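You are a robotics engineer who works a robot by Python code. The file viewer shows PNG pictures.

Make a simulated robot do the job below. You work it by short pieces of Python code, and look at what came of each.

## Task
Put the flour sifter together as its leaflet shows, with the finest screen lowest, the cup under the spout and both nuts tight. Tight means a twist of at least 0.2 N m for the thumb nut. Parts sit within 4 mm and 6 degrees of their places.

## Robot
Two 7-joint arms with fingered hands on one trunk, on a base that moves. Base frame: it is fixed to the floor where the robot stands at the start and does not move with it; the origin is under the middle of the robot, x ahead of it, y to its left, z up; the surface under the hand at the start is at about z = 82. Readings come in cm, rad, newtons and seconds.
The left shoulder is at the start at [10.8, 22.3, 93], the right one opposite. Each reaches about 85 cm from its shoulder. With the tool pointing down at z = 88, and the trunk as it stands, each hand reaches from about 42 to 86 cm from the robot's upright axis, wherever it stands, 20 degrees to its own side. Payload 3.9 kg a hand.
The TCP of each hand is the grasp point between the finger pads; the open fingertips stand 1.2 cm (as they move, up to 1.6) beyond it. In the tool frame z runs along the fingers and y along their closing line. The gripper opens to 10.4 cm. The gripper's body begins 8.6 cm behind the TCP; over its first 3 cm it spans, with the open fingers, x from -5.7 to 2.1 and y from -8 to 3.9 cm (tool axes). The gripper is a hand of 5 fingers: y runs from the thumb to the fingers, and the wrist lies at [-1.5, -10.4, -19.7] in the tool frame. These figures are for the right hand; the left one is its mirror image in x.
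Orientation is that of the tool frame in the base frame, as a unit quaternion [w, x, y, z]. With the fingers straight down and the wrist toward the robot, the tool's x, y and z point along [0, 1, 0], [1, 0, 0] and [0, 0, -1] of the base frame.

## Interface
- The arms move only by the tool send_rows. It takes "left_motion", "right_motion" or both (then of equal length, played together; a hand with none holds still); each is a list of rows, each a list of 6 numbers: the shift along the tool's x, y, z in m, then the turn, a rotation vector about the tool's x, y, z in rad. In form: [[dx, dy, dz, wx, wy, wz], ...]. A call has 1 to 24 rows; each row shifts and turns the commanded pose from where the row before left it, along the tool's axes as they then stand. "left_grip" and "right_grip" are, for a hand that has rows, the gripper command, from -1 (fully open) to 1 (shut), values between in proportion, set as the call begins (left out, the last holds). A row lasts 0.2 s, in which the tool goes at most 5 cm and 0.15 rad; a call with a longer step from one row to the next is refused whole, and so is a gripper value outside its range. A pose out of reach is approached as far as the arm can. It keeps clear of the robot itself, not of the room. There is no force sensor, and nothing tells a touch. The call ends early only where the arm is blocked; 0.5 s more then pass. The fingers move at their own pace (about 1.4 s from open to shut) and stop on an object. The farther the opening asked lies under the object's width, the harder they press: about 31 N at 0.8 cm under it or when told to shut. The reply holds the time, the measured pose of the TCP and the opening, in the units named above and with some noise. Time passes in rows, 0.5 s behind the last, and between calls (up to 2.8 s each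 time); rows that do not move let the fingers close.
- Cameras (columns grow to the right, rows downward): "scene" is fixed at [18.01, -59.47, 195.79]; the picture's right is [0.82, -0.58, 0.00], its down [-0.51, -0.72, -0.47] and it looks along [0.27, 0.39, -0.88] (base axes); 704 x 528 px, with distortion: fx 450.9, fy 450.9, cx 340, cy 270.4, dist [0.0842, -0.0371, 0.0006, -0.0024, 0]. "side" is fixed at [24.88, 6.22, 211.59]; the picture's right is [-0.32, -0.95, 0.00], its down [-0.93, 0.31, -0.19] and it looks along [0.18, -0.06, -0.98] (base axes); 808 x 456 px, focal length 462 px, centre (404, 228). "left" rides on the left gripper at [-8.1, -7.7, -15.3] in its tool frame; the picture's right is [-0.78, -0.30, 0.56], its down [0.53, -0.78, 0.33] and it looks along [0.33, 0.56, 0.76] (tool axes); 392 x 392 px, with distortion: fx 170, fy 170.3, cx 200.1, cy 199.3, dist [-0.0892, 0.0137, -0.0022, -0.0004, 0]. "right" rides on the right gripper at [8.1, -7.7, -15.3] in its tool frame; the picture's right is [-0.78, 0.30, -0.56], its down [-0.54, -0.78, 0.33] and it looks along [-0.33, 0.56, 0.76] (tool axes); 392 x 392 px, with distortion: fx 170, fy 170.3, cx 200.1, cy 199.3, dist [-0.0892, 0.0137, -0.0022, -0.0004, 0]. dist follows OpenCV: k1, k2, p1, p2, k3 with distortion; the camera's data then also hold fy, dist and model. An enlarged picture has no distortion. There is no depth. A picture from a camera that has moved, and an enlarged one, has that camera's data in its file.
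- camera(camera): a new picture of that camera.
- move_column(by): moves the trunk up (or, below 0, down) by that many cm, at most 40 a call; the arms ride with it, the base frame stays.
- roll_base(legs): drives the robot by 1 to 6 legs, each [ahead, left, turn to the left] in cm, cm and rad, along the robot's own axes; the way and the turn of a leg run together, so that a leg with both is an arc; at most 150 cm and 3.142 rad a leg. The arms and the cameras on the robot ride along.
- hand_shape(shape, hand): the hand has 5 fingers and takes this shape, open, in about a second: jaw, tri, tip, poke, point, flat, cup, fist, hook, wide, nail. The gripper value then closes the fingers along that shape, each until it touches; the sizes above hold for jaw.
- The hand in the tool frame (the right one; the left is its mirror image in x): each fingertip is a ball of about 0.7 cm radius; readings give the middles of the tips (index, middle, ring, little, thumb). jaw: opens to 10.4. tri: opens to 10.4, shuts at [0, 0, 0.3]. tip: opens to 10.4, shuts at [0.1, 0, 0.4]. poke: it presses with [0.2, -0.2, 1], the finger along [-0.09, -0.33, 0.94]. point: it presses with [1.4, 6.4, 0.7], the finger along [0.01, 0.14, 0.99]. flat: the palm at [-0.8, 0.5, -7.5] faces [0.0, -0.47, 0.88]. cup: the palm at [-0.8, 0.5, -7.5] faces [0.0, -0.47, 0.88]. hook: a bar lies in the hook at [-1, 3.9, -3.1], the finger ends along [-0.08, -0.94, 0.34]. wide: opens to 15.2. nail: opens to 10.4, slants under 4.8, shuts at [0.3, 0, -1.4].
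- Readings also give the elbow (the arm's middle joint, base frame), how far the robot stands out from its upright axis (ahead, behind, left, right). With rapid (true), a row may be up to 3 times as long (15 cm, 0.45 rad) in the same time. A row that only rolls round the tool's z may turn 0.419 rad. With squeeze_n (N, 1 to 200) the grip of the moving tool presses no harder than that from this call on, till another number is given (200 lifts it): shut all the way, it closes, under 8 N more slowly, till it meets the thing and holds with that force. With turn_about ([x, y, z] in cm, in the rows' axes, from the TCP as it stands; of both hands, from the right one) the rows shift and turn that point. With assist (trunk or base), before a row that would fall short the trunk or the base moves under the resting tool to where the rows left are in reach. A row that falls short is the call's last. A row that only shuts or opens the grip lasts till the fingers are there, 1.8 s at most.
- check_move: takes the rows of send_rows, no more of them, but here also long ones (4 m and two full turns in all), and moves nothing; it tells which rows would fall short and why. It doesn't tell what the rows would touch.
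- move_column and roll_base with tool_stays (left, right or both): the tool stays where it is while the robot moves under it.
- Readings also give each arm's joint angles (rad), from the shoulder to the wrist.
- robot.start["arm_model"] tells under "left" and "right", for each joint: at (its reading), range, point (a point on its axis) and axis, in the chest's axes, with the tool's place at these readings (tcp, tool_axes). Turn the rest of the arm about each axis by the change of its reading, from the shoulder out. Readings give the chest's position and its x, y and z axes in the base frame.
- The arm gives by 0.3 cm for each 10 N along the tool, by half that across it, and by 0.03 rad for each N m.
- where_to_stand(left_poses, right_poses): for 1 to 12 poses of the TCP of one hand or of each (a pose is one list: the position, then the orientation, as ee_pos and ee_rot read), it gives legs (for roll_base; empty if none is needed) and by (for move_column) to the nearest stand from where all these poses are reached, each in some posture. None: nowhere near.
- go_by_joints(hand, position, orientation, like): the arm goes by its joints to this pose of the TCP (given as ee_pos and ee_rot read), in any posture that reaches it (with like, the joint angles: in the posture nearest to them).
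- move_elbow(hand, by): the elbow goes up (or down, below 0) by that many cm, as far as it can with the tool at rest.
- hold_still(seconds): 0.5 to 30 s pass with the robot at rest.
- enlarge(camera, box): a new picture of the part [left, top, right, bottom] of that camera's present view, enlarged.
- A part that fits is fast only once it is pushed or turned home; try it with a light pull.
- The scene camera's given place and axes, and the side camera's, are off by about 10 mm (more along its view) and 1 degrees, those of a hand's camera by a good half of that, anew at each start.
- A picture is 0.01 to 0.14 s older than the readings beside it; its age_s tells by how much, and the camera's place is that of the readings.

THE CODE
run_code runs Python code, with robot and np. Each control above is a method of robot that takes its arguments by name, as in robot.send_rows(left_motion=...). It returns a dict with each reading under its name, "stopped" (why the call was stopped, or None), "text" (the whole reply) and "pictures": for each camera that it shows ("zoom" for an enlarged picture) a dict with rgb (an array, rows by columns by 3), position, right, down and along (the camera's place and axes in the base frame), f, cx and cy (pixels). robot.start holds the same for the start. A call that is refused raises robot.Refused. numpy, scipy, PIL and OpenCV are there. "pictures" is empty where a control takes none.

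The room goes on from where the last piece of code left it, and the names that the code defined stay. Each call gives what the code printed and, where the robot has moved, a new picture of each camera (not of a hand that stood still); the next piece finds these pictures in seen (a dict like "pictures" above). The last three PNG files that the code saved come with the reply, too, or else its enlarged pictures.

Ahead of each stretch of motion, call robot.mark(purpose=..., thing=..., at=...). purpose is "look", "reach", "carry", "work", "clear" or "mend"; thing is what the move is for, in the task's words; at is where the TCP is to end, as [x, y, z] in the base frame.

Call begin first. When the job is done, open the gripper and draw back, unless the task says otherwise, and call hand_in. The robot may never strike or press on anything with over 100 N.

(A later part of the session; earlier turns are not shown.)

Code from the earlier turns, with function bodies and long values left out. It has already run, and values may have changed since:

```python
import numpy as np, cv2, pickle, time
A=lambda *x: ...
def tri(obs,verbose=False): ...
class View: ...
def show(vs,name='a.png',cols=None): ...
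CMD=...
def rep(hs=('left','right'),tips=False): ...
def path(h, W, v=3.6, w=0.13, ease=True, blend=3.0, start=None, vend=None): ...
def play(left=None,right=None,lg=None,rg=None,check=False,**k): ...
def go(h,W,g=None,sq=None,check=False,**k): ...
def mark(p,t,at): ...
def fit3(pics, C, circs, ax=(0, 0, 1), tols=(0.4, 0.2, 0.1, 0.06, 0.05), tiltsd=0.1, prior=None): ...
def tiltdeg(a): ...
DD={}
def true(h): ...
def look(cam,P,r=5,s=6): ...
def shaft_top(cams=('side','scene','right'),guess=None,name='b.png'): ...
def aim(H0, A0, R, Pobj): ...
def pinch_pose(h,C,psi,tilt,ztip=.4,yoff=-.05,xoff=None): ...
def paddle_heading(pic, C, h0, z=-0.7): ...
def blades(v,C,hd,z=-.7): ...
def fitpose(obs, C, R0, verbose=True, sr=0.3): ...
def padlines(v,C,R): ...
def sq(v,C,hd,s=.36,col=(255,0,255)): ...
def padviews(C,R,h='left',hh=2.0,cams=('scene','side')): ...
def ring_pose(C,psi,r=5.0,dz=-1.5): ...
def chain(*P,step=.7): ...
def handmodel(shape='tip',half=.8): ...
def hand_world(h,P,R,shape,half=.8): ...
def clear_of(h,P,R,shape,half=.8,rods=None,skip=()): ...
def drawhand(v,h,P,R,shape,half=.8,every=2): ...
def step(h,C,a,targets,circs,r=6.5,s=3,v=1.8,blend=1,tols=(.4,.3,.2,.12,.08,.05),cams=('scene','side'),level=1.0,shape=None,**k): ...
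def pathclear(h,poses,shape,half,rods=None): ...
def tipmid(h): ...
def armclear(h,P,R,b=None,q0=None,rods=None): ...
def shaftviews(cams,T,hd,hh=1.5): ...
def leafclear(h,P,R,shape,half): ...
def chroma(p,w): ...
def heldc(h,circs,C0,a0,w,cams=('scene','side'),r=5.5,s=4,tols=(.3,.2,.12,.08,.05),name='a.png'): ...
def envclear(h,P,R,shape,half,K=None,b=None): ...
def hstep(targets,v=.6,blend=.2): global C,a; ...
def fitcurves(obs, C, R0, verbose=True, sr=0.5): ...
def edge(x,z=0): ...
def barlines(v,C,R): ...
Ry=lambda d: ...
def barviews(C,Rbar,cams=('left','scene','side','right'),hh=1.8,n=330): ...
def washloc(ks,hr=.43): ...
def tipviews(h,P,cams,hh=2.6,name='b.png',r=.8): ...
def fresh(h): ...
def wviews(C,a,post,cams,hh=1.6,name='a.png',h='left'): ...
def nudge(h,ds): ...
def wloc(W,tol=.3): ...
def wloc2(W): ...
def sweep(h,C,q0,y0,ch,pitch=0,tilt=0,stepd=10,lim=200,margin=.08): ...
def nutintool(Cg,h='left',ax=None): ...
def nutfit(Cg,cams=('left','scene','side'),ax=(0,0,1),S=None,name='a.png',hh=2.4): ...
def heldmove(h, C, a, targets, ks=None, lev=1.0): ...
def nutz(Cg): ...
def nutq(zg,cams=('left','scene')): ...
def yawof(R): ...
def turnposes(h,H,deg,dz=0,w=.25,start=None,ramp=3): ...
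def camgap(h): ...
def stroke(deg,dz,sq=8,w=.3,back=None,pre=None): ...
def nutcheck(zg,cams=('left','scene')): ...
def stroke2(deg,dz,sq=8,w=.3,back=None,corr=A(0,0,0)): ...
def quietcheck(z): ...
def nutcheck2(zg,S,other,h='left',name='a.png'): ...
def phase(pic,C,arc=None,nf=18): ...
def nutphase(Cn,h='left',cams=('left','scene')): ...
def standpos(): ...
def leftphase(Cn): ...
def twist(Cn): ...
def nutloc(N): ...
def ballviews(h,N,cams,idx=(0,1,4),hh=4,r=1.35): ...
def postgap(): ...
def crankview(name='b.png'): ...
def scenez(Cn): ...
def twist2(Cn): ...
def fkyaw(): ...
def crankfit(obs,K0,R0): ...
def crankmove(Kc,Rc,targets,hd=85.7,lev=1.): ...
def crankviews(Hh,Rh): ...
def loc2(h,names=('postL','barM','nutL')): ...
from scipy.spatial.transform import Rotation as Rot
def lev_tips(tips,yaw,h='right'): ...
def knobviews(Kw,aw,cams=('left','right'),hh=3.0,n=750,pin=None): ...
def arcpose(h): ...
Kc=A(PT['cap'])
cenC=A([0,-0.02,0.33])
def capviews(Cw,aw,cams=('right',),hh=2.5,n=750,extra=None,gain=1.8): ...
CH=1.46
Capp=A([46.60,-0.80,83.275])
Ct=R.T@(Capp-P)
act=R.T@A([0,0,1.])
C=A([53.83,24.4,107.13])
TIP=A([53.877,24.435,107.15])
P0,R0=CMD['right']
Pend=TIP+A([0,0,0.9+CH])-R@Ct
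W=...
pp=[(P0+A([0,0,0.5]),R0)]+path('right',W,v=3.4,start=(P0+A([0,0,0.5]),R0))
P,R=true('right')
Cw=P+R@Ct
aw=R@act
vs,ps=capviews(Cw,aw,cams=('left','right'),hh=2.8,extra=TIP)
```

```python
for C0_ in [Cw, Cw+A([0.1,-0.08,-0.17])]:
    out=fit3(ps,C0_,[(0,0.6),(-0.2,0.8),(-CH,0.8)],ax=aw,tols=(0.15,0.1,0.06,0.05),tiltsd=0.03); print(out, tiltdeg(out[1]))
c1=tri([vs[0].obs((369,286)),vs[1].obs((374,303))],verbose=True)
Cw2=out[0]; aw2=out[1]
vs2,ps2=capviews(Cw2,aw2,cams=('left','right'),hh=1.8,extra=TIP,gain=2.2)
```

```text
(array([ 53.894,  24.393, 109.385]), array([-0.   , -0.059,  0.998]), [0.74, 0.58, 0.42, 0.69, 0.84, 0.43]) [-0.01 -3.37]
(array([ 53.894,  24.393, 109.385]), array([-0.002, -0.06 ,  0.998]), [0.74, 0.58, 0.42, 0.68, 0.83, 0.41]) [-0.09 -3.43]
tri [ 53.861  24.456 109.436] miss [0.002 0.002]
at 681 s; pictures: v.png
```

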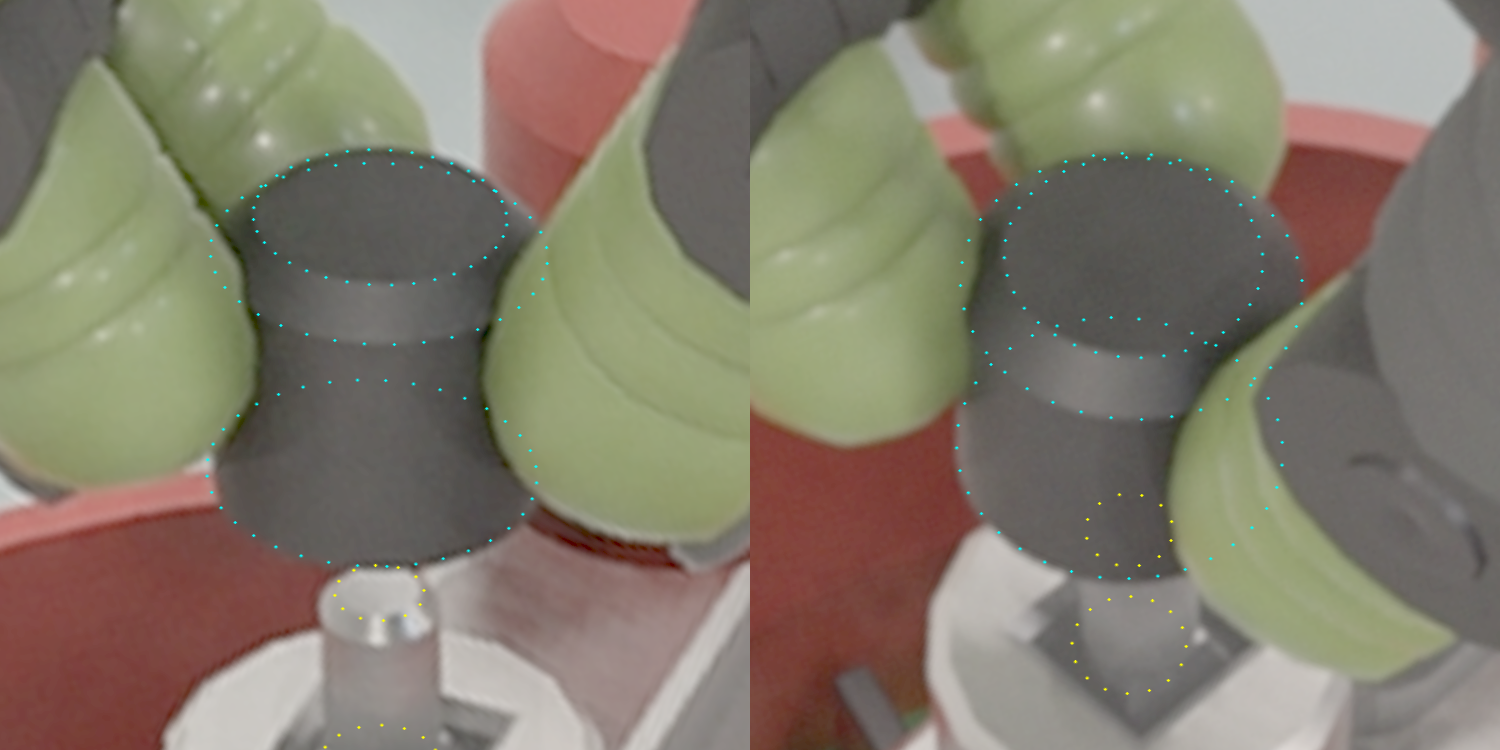

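```python
P0,R0=CMD['right']
Ct=R.T@(Cw2-P); a_est=A([0,-0.045,1.]); a_est/=np.linalg.norm(a_est); act=R.T@aw2
Bw=Cw2-aw2*CH
dR=Rot.from_rotvec(np.cross(a_est,[0,0,1.])).as_matrix()
Pn=P0+(dR@(P-Bw)-(P-Bw))+A([-0.01,-0.04,-0.65])
print(Pn-P0)
go('right',[(Pn,dR@R0)],v=0.4)
fresh('right'); rep(('right',),tips=True)
loc2('left'); loc2('right')
P,R=true('right'); Cw=P+R@Ct; aw=R@act; print(Cw,tiltdeg(aw),'bottom',Cw-aw*CH,'tip',TIP)
vs,ps=capviews(Cw,aw,cams=('left','right'),hh=2.0,extra=TIP,gain=2.2)
out=fit3(ps,Cw,[(0,0.6),(-0.2,0.8),(-CH,0.8)],ax=aw,tols=(0.15,0.1,0.06,0.05),tiltsd=0.03); print(out, tiltdeg(out[1]), out[0]-out[1]*CH)
```

```text
[-0.01   0.03  -0.651]
fresh right [ 53.81  24.48 108.84] moved [-0.13 -0.04 -0.08]
right [ 53.813  24.477 108.842] err [-0.08  0.16  0.08] [ 3.5 -2.6 -1.8] w 0.86 q [ 2.07 -0.04 -1.57  1.55 -1.82  1.59 -1.55] elbow [ 41.  -7. 128.]
  tips [[0.91, 1.04, 0.4], [-0.86, 0.98, 0.42], [-2.46, -0.44, -6.45], [-3.74, -0.46, -6.9], [0.06, -1.41, 0.33]]
t 682.1 base [8.78, 11.26, 0.006] chest [8.06, 11.8, 114.21]
left dd [ 0.1  -0.02  0.06] [-1.  -1.9  0.9] tcp off [ 0.13 -0.03  0.09] {'postL': 0.01, 'nutL': 0.0}
right dd [0.03 0.02 0.01] [ 0.3 -0.4  0.1] tcp off [0.04 0.02 0.01] {'postL': 0.01, 'nutL': 0.01}
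[ 53.942  24.429 108.751] [ 0.05 -1.05] bottom [ 53.94   24.456 107.291] tip [ 53.877  24.435 107.15 ]
(array([ 53.934,  24.431, 108.767]), array([-0.005, -0.017,  1.   ]), [0.76, 0.64, 0.33, 0.67, 0.84, 0.44]) [-0.27 -0.96] [ 53.941  24.456 107.307]
at 682 s; pictures: scene, right, side, v.png
```

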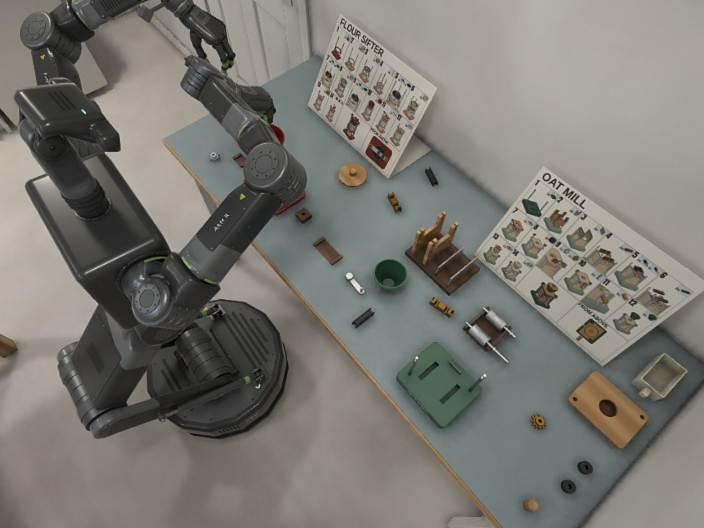

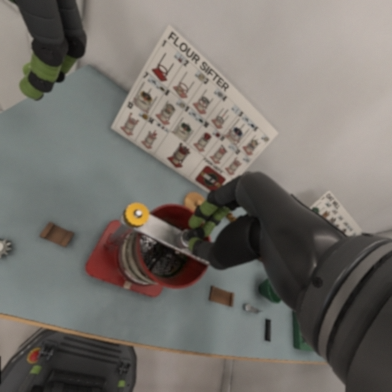

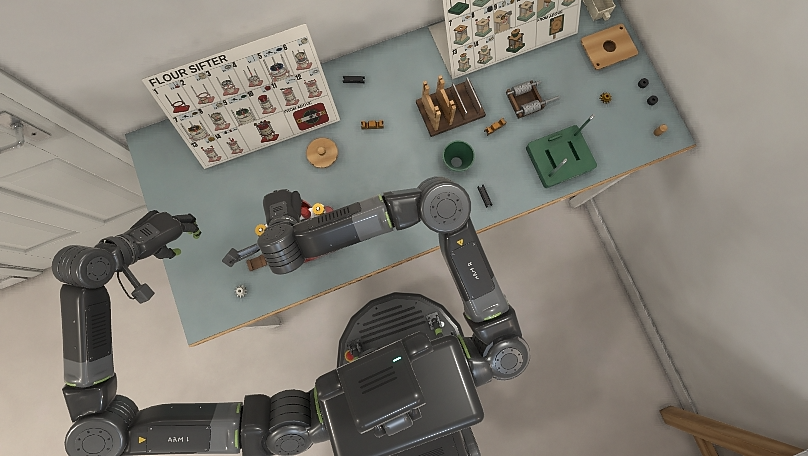

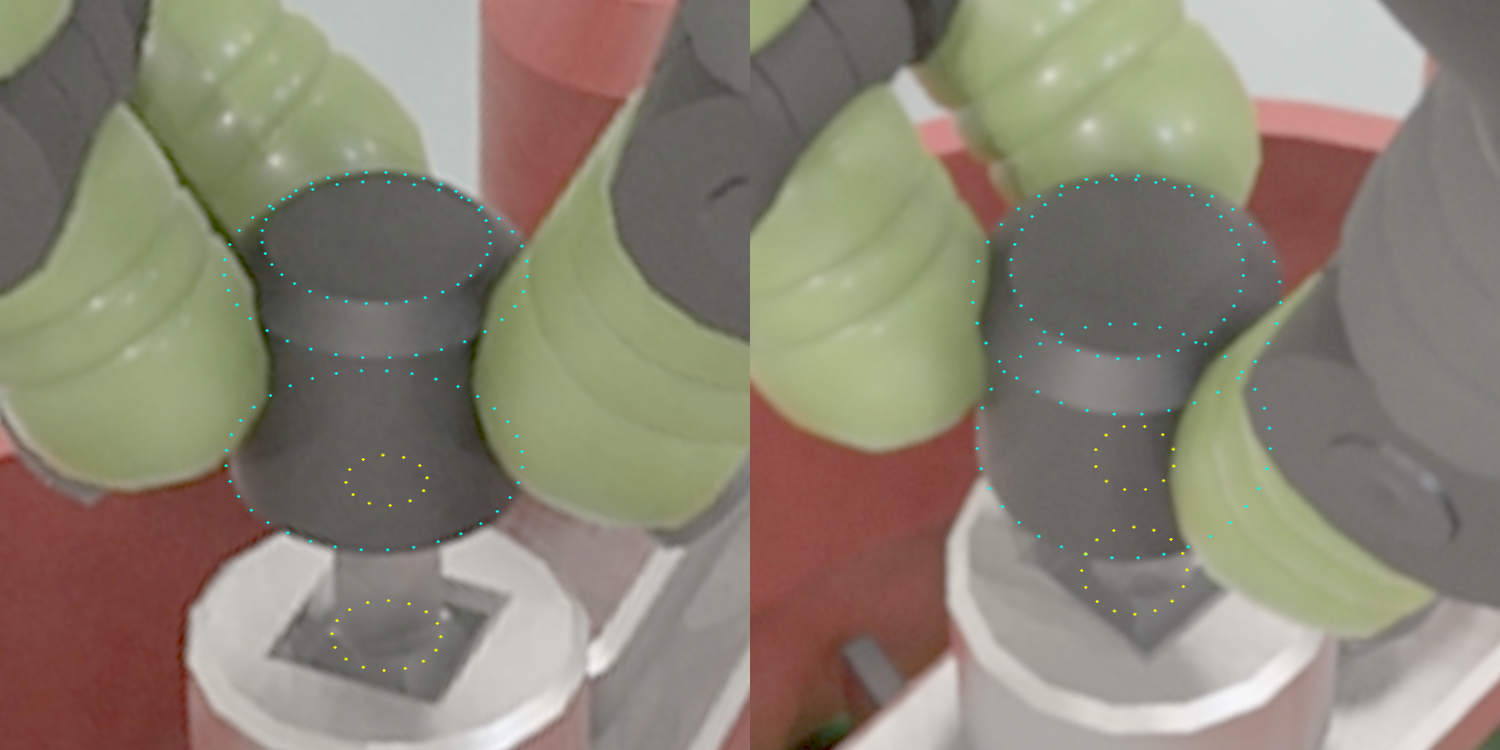

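```python
P0,R0=CMD['right']
play(right=[(P0+A([-0.09,-0.02,z]),R0) for z in [-0.05,-0.2,-0.4,-0.6,-0.8]])
fresh('right'); rep(('right',),tips=True)
loc2('left'); loc2('right')
P,R=true('right'); Cw=P+R@Ct; aw=R@act; print(Cw,tiltdeg(aw),'bottom',Cw-aw*CH,'tip',TIP)
vs,ps=capviews(Cw,aw,cams=('left','right'),hh=2.0,extra=TIP,gain=2.2)
out=fit3(ps,Cw,[(0,0.6),(-0.2,0.8),(-CH,0.8)],ax=aw,tols=(0.15,0.1,0.06,0.05),tiltsd=0.03); print(out, tiltdeg(out[1]), out[0]-out[1]*CH)
```

```text
fresh right [ 53.69  24.33 108.05] moved [-0.1  -0.17 -0.01]
right [ 53.692  24.327 108.045] err [-0.11  0.03  0.08] [ 4.4 -2.8 -3.4] w 0.85 q [ 2.06 -0.04 -1.58  1.57 -1.83  1.59 -1.53] elbow [ 42.  -7. 127.]
  tips [[0.91, 1.04, 0.4], [-0.84, 0.84, 0.39], [-2.67, -0.5, -6.52], [-3.74, -0.46, -6.9], [0.16, -1.42, 0.3]]
t 683.9 base [8.78, 11.26, 0.006] chest [8.06, 11.79, 114.21]
left dd [ 0.11 -0.02  0.07] [-1.  -1.9  0.9] tcp off [ 0.14 -0.03  0.09] {'postL': 0.01, 'nutL': 0.01}
right dd [0.02 0.07 0.  ] [ 0.9 -0.3  0.4] tcp off [ 0.03  0.09 -0.  ] {'postL': 0.0, 'nutL': 0.01}
[ 53.814  24.345 107.94 ] [ 0.05 -1.14] bottom [ 53.813  24.374 106.48 ] tip [ 53.877  24.435 107.15 ]
(array([ 53.759,  24.455, 108.004]), array([-0.016,  0.   ,  1.   ]), [0.73, 0.63, 0.69, 0.64, 0.76, 0.39]) [-0.92  0.01] [ 53.783  24.455 106.544]
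at 684 s; pictures: scene, right, side, v.png
```

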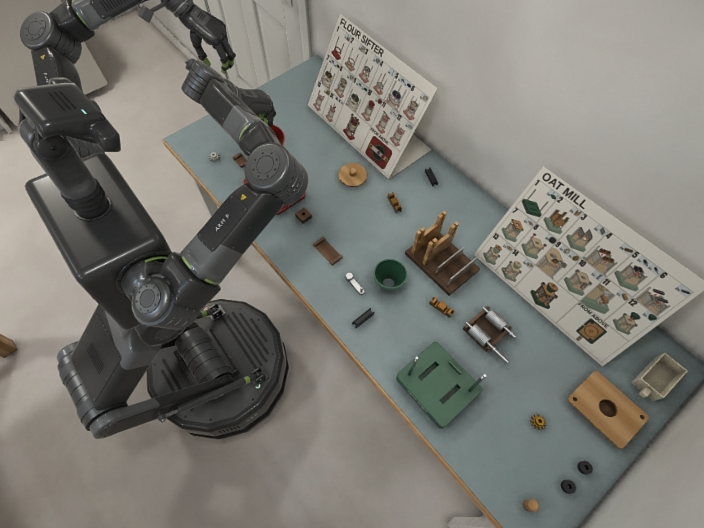

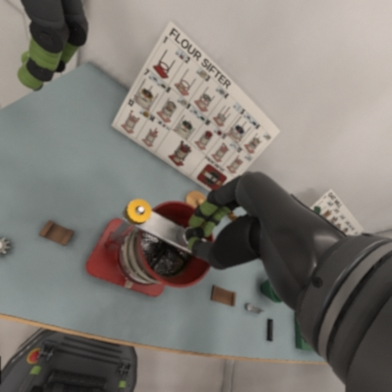

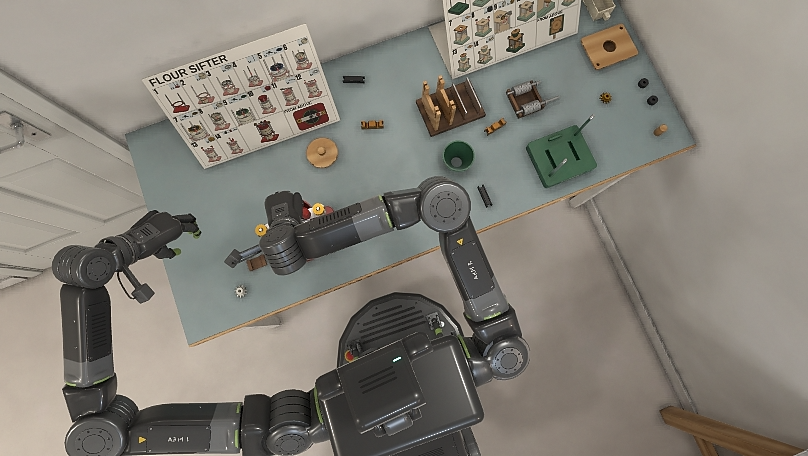

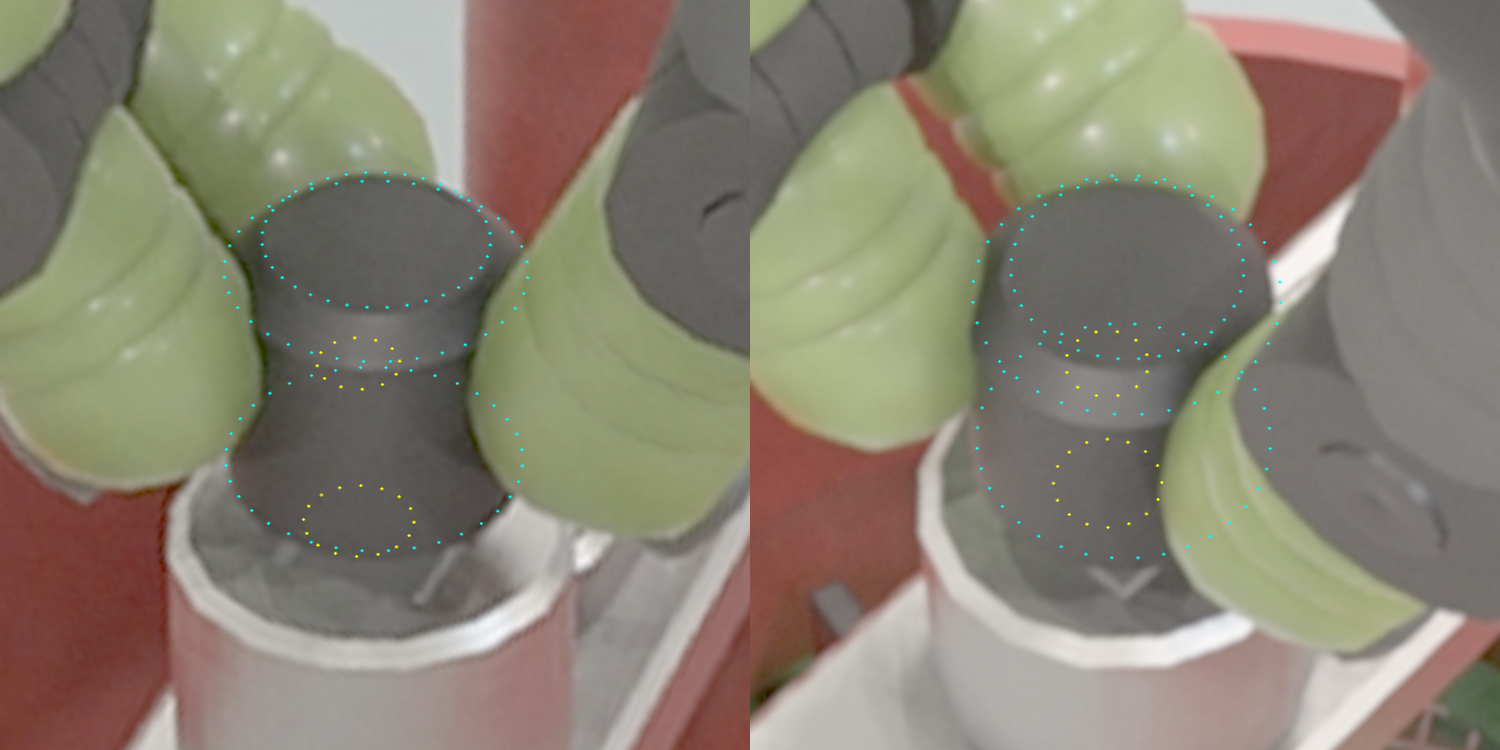

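```python
P0,R0=CMD['right']
play(right=[(P0+A([0,0.03,z]),R0) for z in [-0.2,-0.4,-0.55,-0.7]])
fresh('right'); rep(('right',),tips=True)
loc2('left'); loc2('right')
P,R=true('right'); Cw=P+R@Ct; aw=R@act; print(Cw,tiltdeg(aw),'bottom',Cw-aw*CH,'tip',TIP)
Cg=A([53.77,24.43,107.52])
vs,ps=capviews(Cg,A([0,0,1.]),cams=('left','right'),hh=2.0,gain=2.2)
out=fit3(ps,Cg,[(0,0.6),(-0.2,0.8),(-CH,0.8)],ax=(0,0,1),tols=(0.15,0.1,0.06,0.05),tiltsd=0.03); print(out, tiltdeg(out[1]), out[0]-out[1]*CH)
```

```text
fresh right [ 53.72  24.45 107.45] moved [-0.06  0.01 -0.13]
right [ 53.716  24.446 107.452] err [-0.09  0.12  0.19] [ 3.1 -5.8 -3.6] w 0.85 q [ 2.06 -0.04 -1.59  1.58 -1.84  1.58 -1.52] elbow [ 42.  -8. 127.]
  tips [[0.91, 1.04, 0.4], [-0.88, 0.83, 0.41], [-2.67, -0.5, -6.52], [-3.74, -0.46, -6.9], [0.16, -1.42, 0.3]]
t 684.9 base [8.79, 11.26, 0.006] chest [8.06, 11.77, 114.22]
left dd [ 0.11 -0.02  0.06] [-1. -2.  1.] tcp off [ 0.14 -0.02  0.09] {'postL': 0.02, 'nutL': 0.0}
right dd [ 0.   -0.05  0.01] [-0.5 -0.  -0.3] tcp off [-0.   -0.06  0.01] {'postL': 0.01, 'nutL': 0.01}
[ 53.806  24.314 107.361] [-0.11 -0.99] bottom [ 53.809  24.339 105.902] tip [ 53.877  24.435 107.15 ]
(array([ 53.729,  24.483, 107.59 ]), array([-0.016, -0.012,  1.   ]), [0.7, 0.7, 0.49, 0.61, 0.79, 0.58]) [-0.91 -0.68] [ 53.752  24.5   106.13 ]
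at 685 s; pictures: scene, right, side, v.png
```

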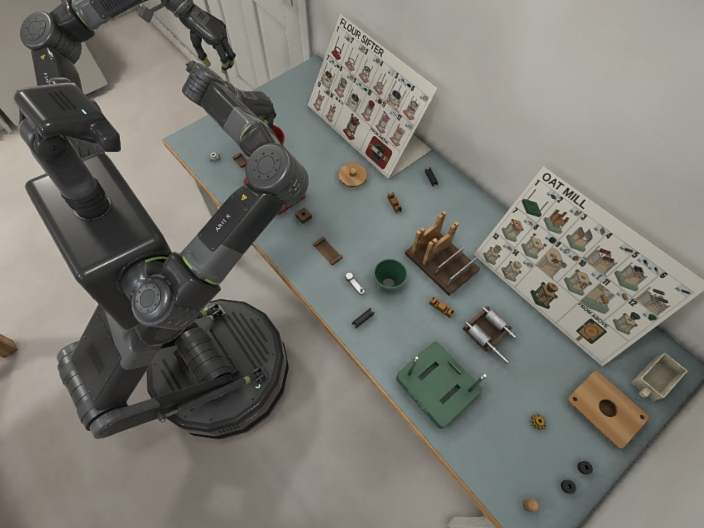

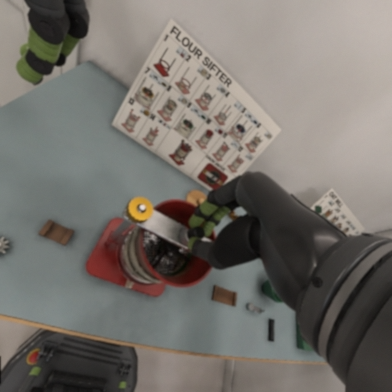

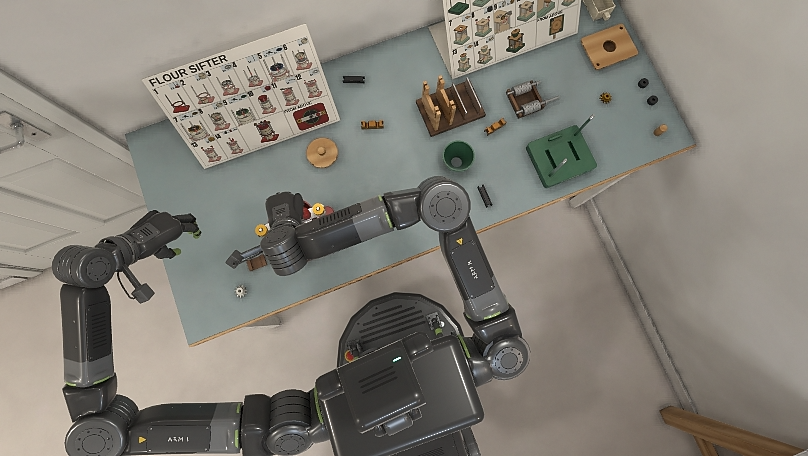

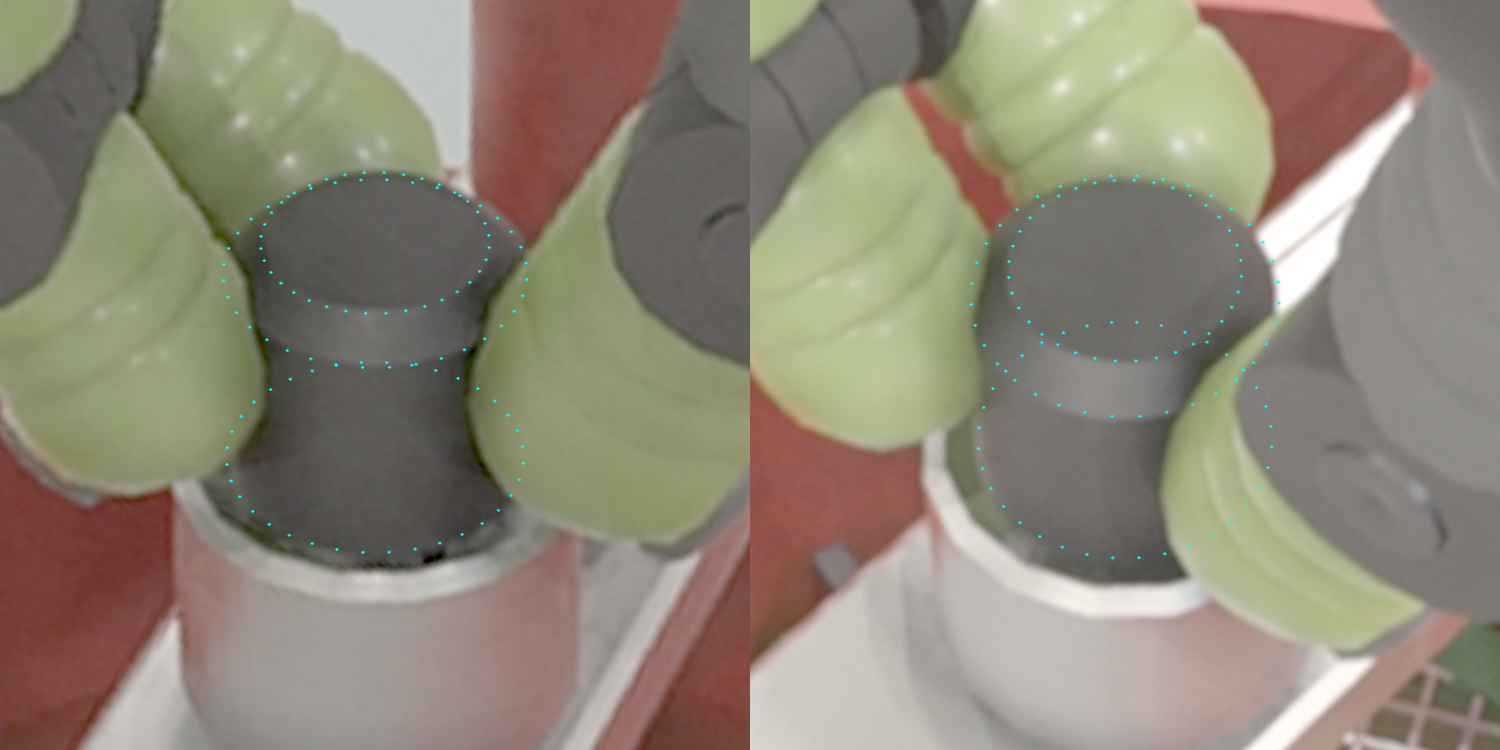

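```python
P0,R0=CMD['right']
mark('work','black cap',P0-A([0,0,0.3]))
play(right=[(P0+A([0,0.0,z]),R0) for z in [-0.15,-0.32]])
fresh('right'); rep(('right',),tips=True)
loc2('left'); loc2('right')
P,R=true('right'); print(P)
vs,ps=capviews(Cg,A([0,0,1.]),cams=('left','right'),hh=2.0,gain=2.2)
out=fit3(ps,Cg,[(0,0.6),(-0.2,0.8),(-CH,0.8)],ax=(0,0,1),tols=(0.15,0.1,0.06,0.05),tiltsd=0.03); print(out, tiltdeg(out[1]), out[0]-out[1]*CH)
```

```text
fresh right [ 53.75  24.29 107.32] moved [-0.02 -0.22 -0.08]
right [ 53.753  24.294 107.317] err [-0.05 -0.03  0.37] [ 5.3 -8.7 -3. ] w 0.87 q [ 2.05 -0.04 -1.59  1.58 -1.84  1.58 -1.52] elbow [ 42.  -7. 127.]
  tips [[0.91, 1.04, 0.4], [-0.87, 0.87, 0.28], [-2.67, -0.5, -6.52], [-3.74, -0.46, -6.9], [0.16, -1.42, 0.3]]
t 685.5 base [8.78, 11.26, 0.006] chest [8.02, 11.75, 114.22]
left dd [ 0.09 -0.02  0.06] [-1.1 -1.8  0.8] tcp off [ 0.12 -0.03  0.09] {'postL': 0.02, 'nutL': 0.0}
right dd [-0.01  0.07 -0.01] [0.9 0.3 0.3] tcp off [-0.01  0.08 -0.02] {'postL': 0.01, 'nutL': 0.01}
[ 53.74   24.376 107.298]
(array([ 53.718,  24.524, 107.616]), array([-0.002, -0.01 ,  1.   ]), [0.71, 0.78, 0.59, 0.63, 0.79, 0.44]) [-0.09 -0.57] [ 53.72   24.539 106.156]
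at 686 s; pictures: scene, side, v.png
```

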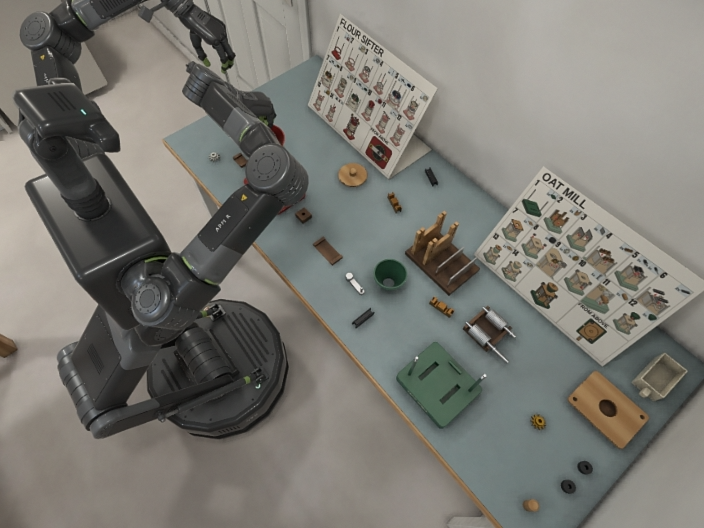

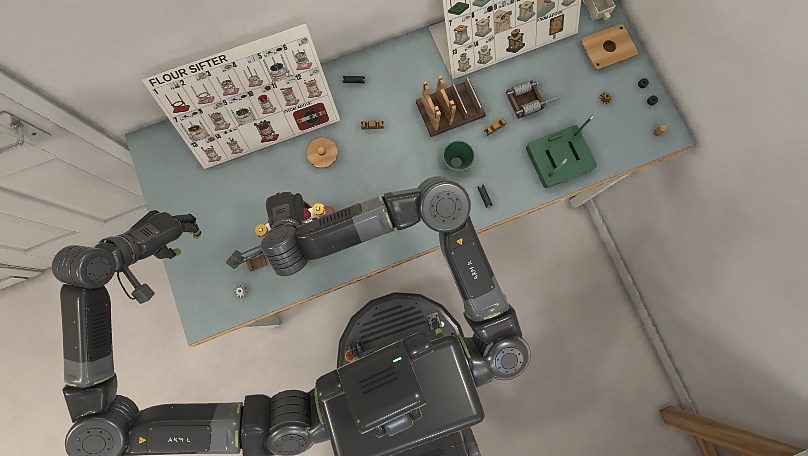

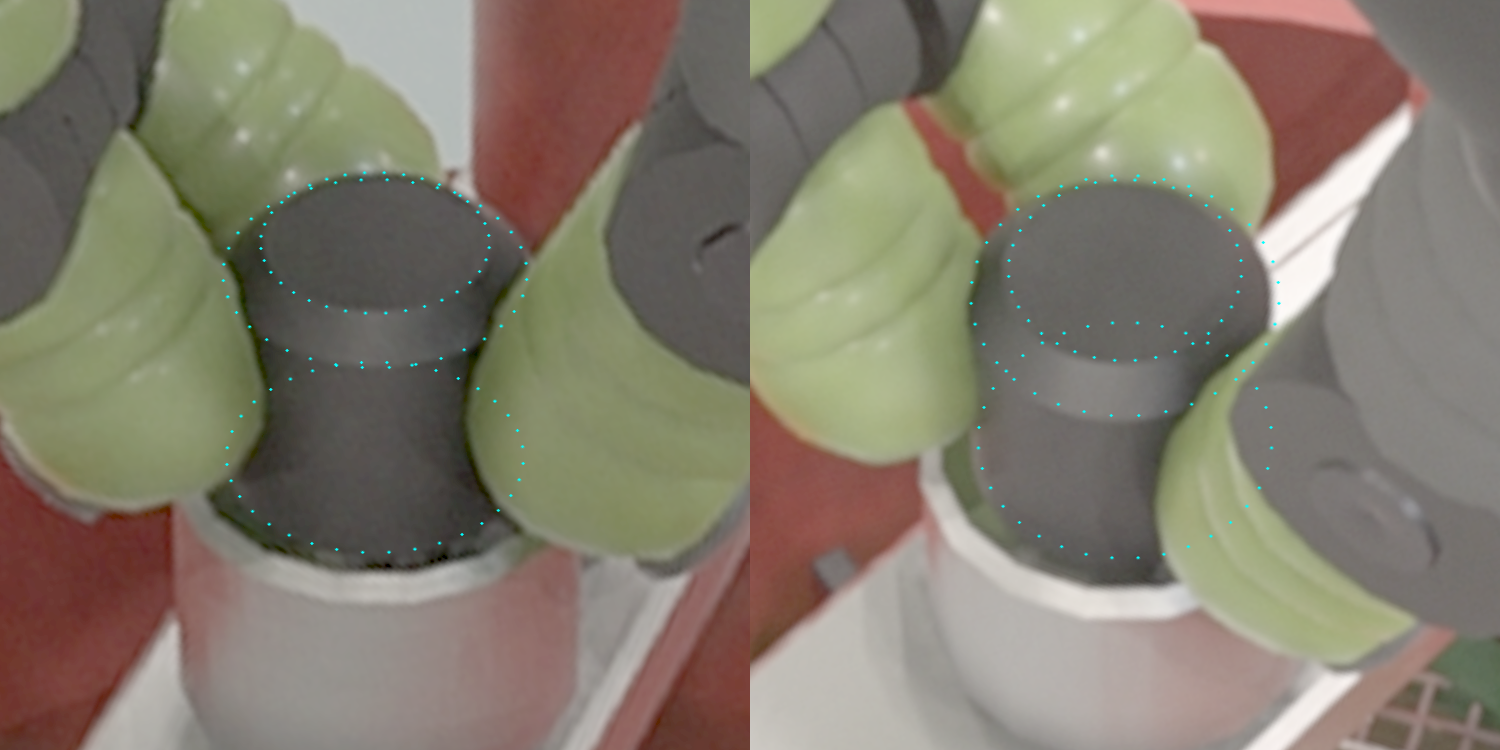

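```python
def padv(cams=('left','right'),ang=None,z=98.5,name='v.png'):
    vs=[]
    for cam in cams:
        C=A([53.75,24.4,z]); p=look(cam,C,r=6); v=View(p,C,5.5,770,'top',2.0)
        if ang is not None:
            for k in range(4):
                a=np.radians(ang+90*k); v.line([C+1.2*A([np.cos(a),np.sin(a),0]),C+4.2*A([np.cos(a),np.sin(a),0])])
        vs.append(v)
    show(vs,name,len(cams)); return vs
vs=padv(ang=-13.4)
```

```text
at 686 s; pictures: v.png
```

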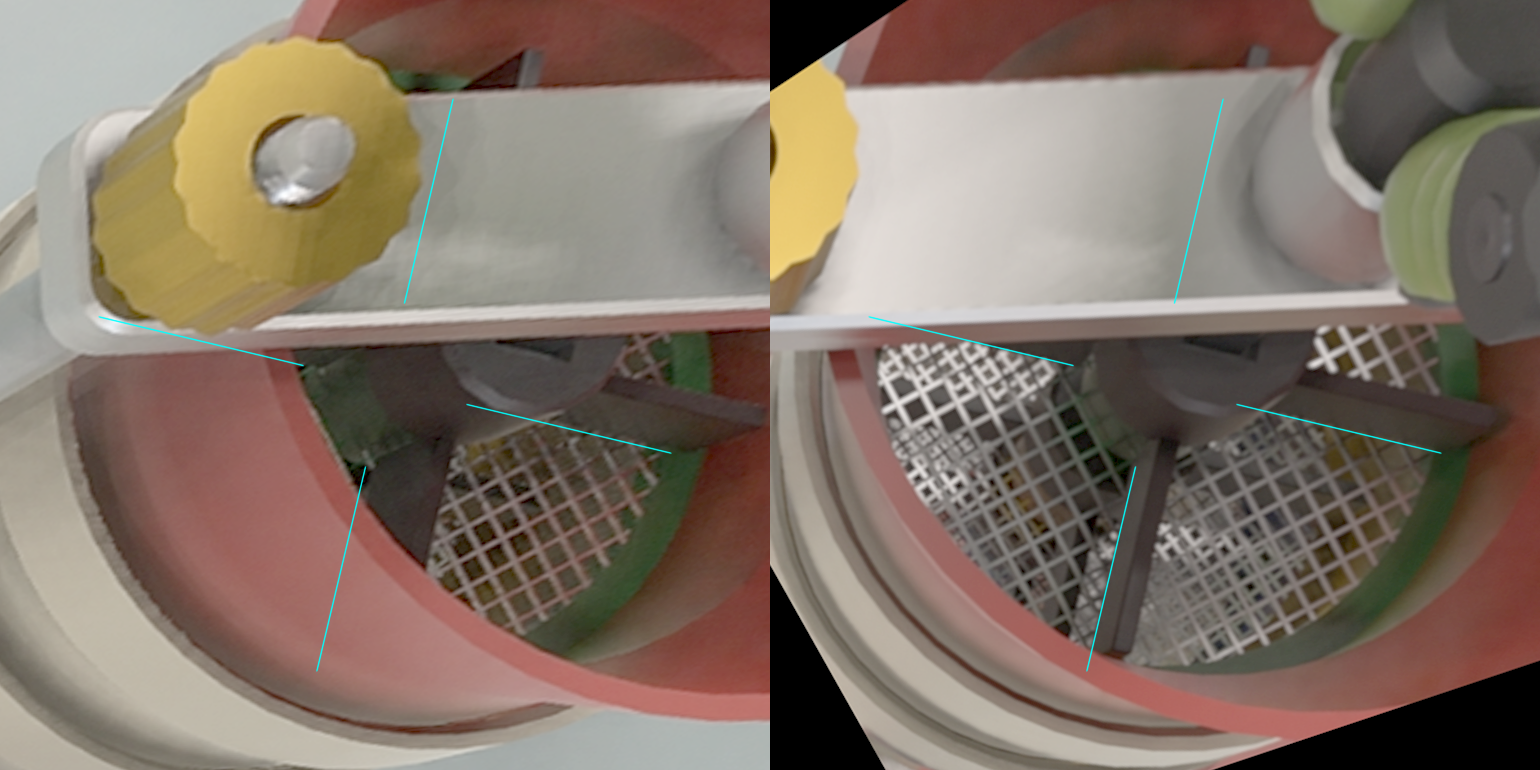

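```python
P0,R0=CMD['right']; Pb=P0+A([0,0,0.36]); Rb=R0.copy()
piv=Pb+(A([53.76,24.44,0])-A([P[0],P[1],0]))
def twist(d):
    Q=Rot.from_euler('z',d,degrees=True).as_matrix()
    return (piv+Q@(Pb-piv),Q@Rb)
mark('work','black cap',Pb)
y0=yawof('right',R) if False else np.degrees(np.arctan2(R[1,1],R[0,1])); print(y0)
play(right=[twist(d) for d in [0,2,6,10,13.5,15.5]])
fresh('right'); rep(('right',),tips=True)
loc2('left'); loc2('right')
P,R=true('right'); print(P,np.degrees(np.arctan2(R[1,1],R[0,1])))
vs=padv(ang=2.8,z=99.3)
vs2,ps=capviews(Cg,A([0,0,1.]),cams=('left','right'),hh=4.0,gain=1.5)
show(vs,'p.png',2)
```

```text
-0.09307106578111686
fresh right [ 53.78  24.38 107.47] moved [ 0.06 -0.03  0.04]
right [ 53.778  24.383 107.466] err [-0.04  0.06  0.16] [ 0.5 -2.8 -1.8] w 0.91 q [ 2.02  0.05 -1.57  1.65 -1.86  1.43 -1.76] elbow [ 42. -10. 126.]
  tips [[0.91, 1.04, 0.4], [-0.87, 0.87, 0.28], [-2.67, -0.5, -6.52], [-3.74, -0.46, -6.9], [0.06, -1.23, 0.22]]
t 687.0 base [8.78, 11.26, 0.006] chest [8.05, 11.77, 114.21]
left dd [ 0.1  -0.02  0.06] [-1.  -1.9  0.9] tcp off [ 0.13 -0.03  0.09] {'postL': 0.02, 'nutL': 0.0}
right dd [-0.02  0.01 -0.01] [0.3 0.3 0.1] tcp off [-0.02  0.02 -0.01] {'postL': 0.01, 'nutL': 0.01}
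[ 53.757  24.4   107.451] 15.477631930603259
at 687 s; pictures: scene, right, side, v.png, p.png
```

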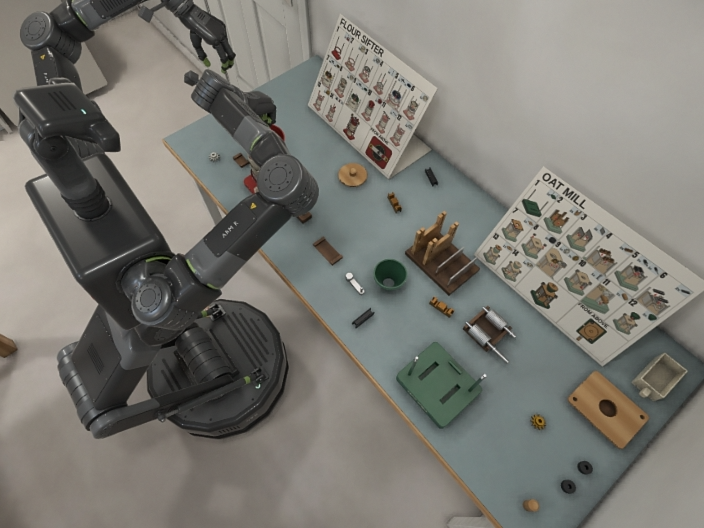

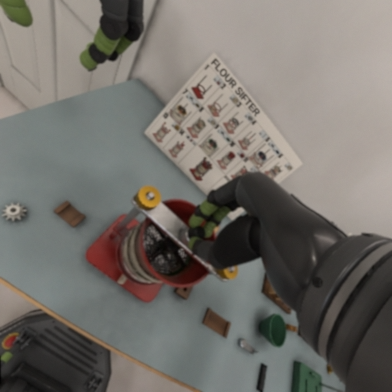

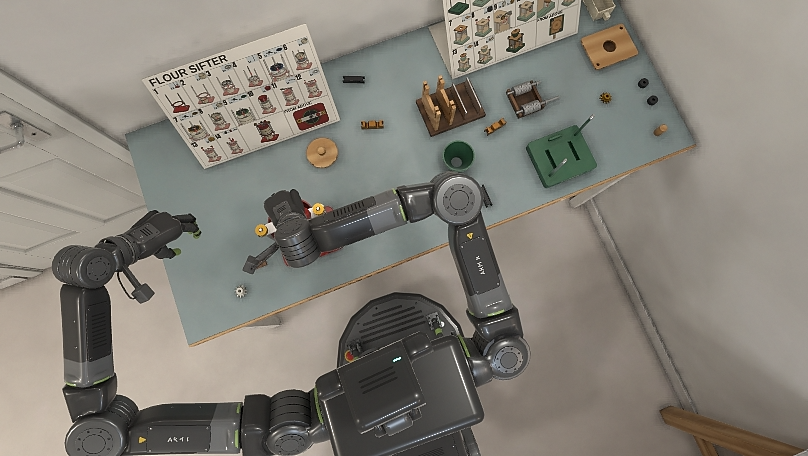

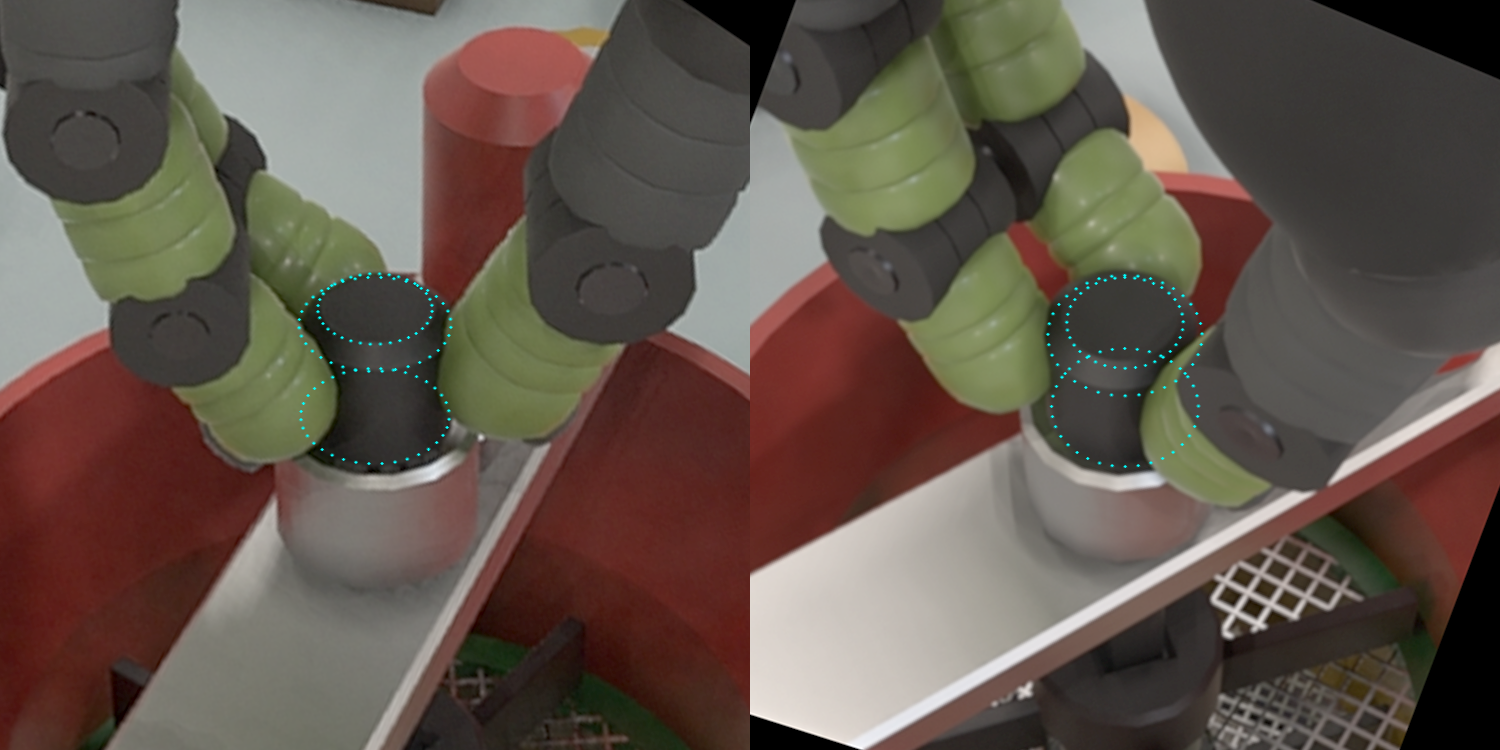

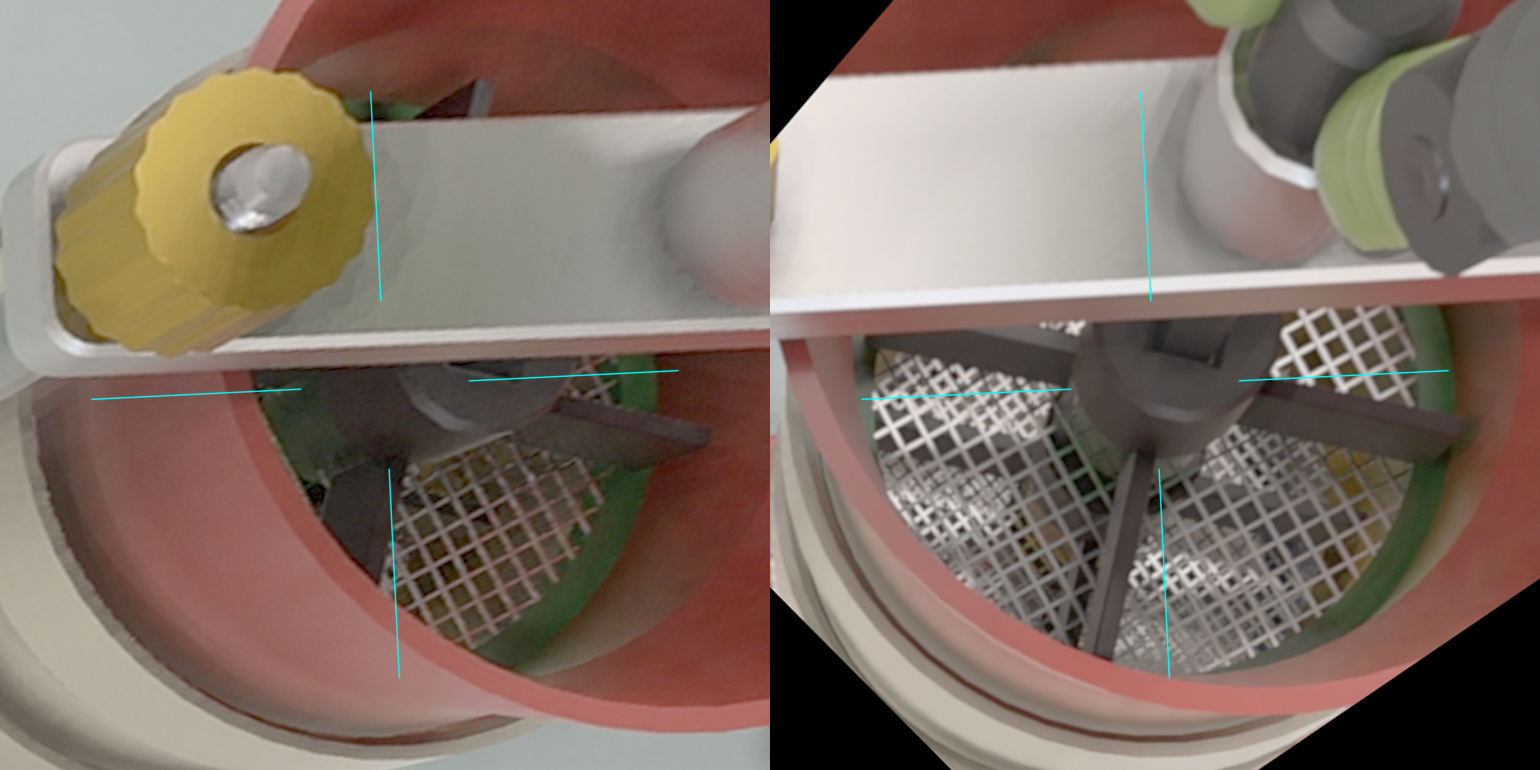

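```python
P0,R0=CMD['right']
mark('work','black cap',P0-A([0,0,0.3]))
play(right=[(P0+A([0,0.0,z]),R0) for z in [0,0,-0.15,-0.35,-0.55,-0.7]],rg=1.0,squeeze_n=12)
fresh('right'); rep(('right',),tips=True)
loc2('left'); loc2('right')
P,R=true('right'); print(P)
vs,ps=capviews(Cg,A([0,0,1.]),cams=('left','right'),hh=2.0,gain=2.2)
out=fit3(ps,Cg,[(0,0.6),(-0.2,0.8),(-CH,0.8)],ax=(0,0,1),tols=(0.15,0.1,0.06,0.05),tiltsd=0.03); print(out, tiltdeg(out[1]), out[0]-out[1]*CH)
```

```text
fresh right [ 53.75  24.5  107.11] moved [ 0.08 -0.02 -0.17]
right [ 53.75   24.498 107.106] err [-0.07  0.17  0.5 ] [ 4.5 -8.1  0.5] w 0.72 q [ 2.02  0.05 -1.57  1.66 -1.87  1.43 -1.75] elbow [ 43. -10. 126.]
  tips [[0.85, 0.8, 0.33], [-0.9, 0.44, 0.15], [-2.67, -0.5, -6.52], [-3.74, -0.46, -6.9], [-0.26, -0.9, 0.12]]
t 688.6 base [8.78, 11.26, 0.006] chest [7.89, 11.71, 114.23]
left dd [0.03 0.   0.01] [-0.1 -0.6  0.4] tcp off [0.04 0.01 0.02] {'nutL': 0.0}
right dd [-0.03 -0.08 -0.02] [-0.8  0.6 -0.5] tcp off [-0.04 -0.1  -0.02] {'postL': 0.01, 'nutL': 0.01}
[ 53.706  24.4   107.082]
(array([ 53.803,  24.519, 107.686]), array([0.007, 0.002, 1.   ]), [0.77, 0.67, 0.53, 0.56, 0.71, 0.53]) [0.38 0.13] [ 53.793  24.516 106.226]
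at 689 s; pictures: scene, right, side, v.png
```

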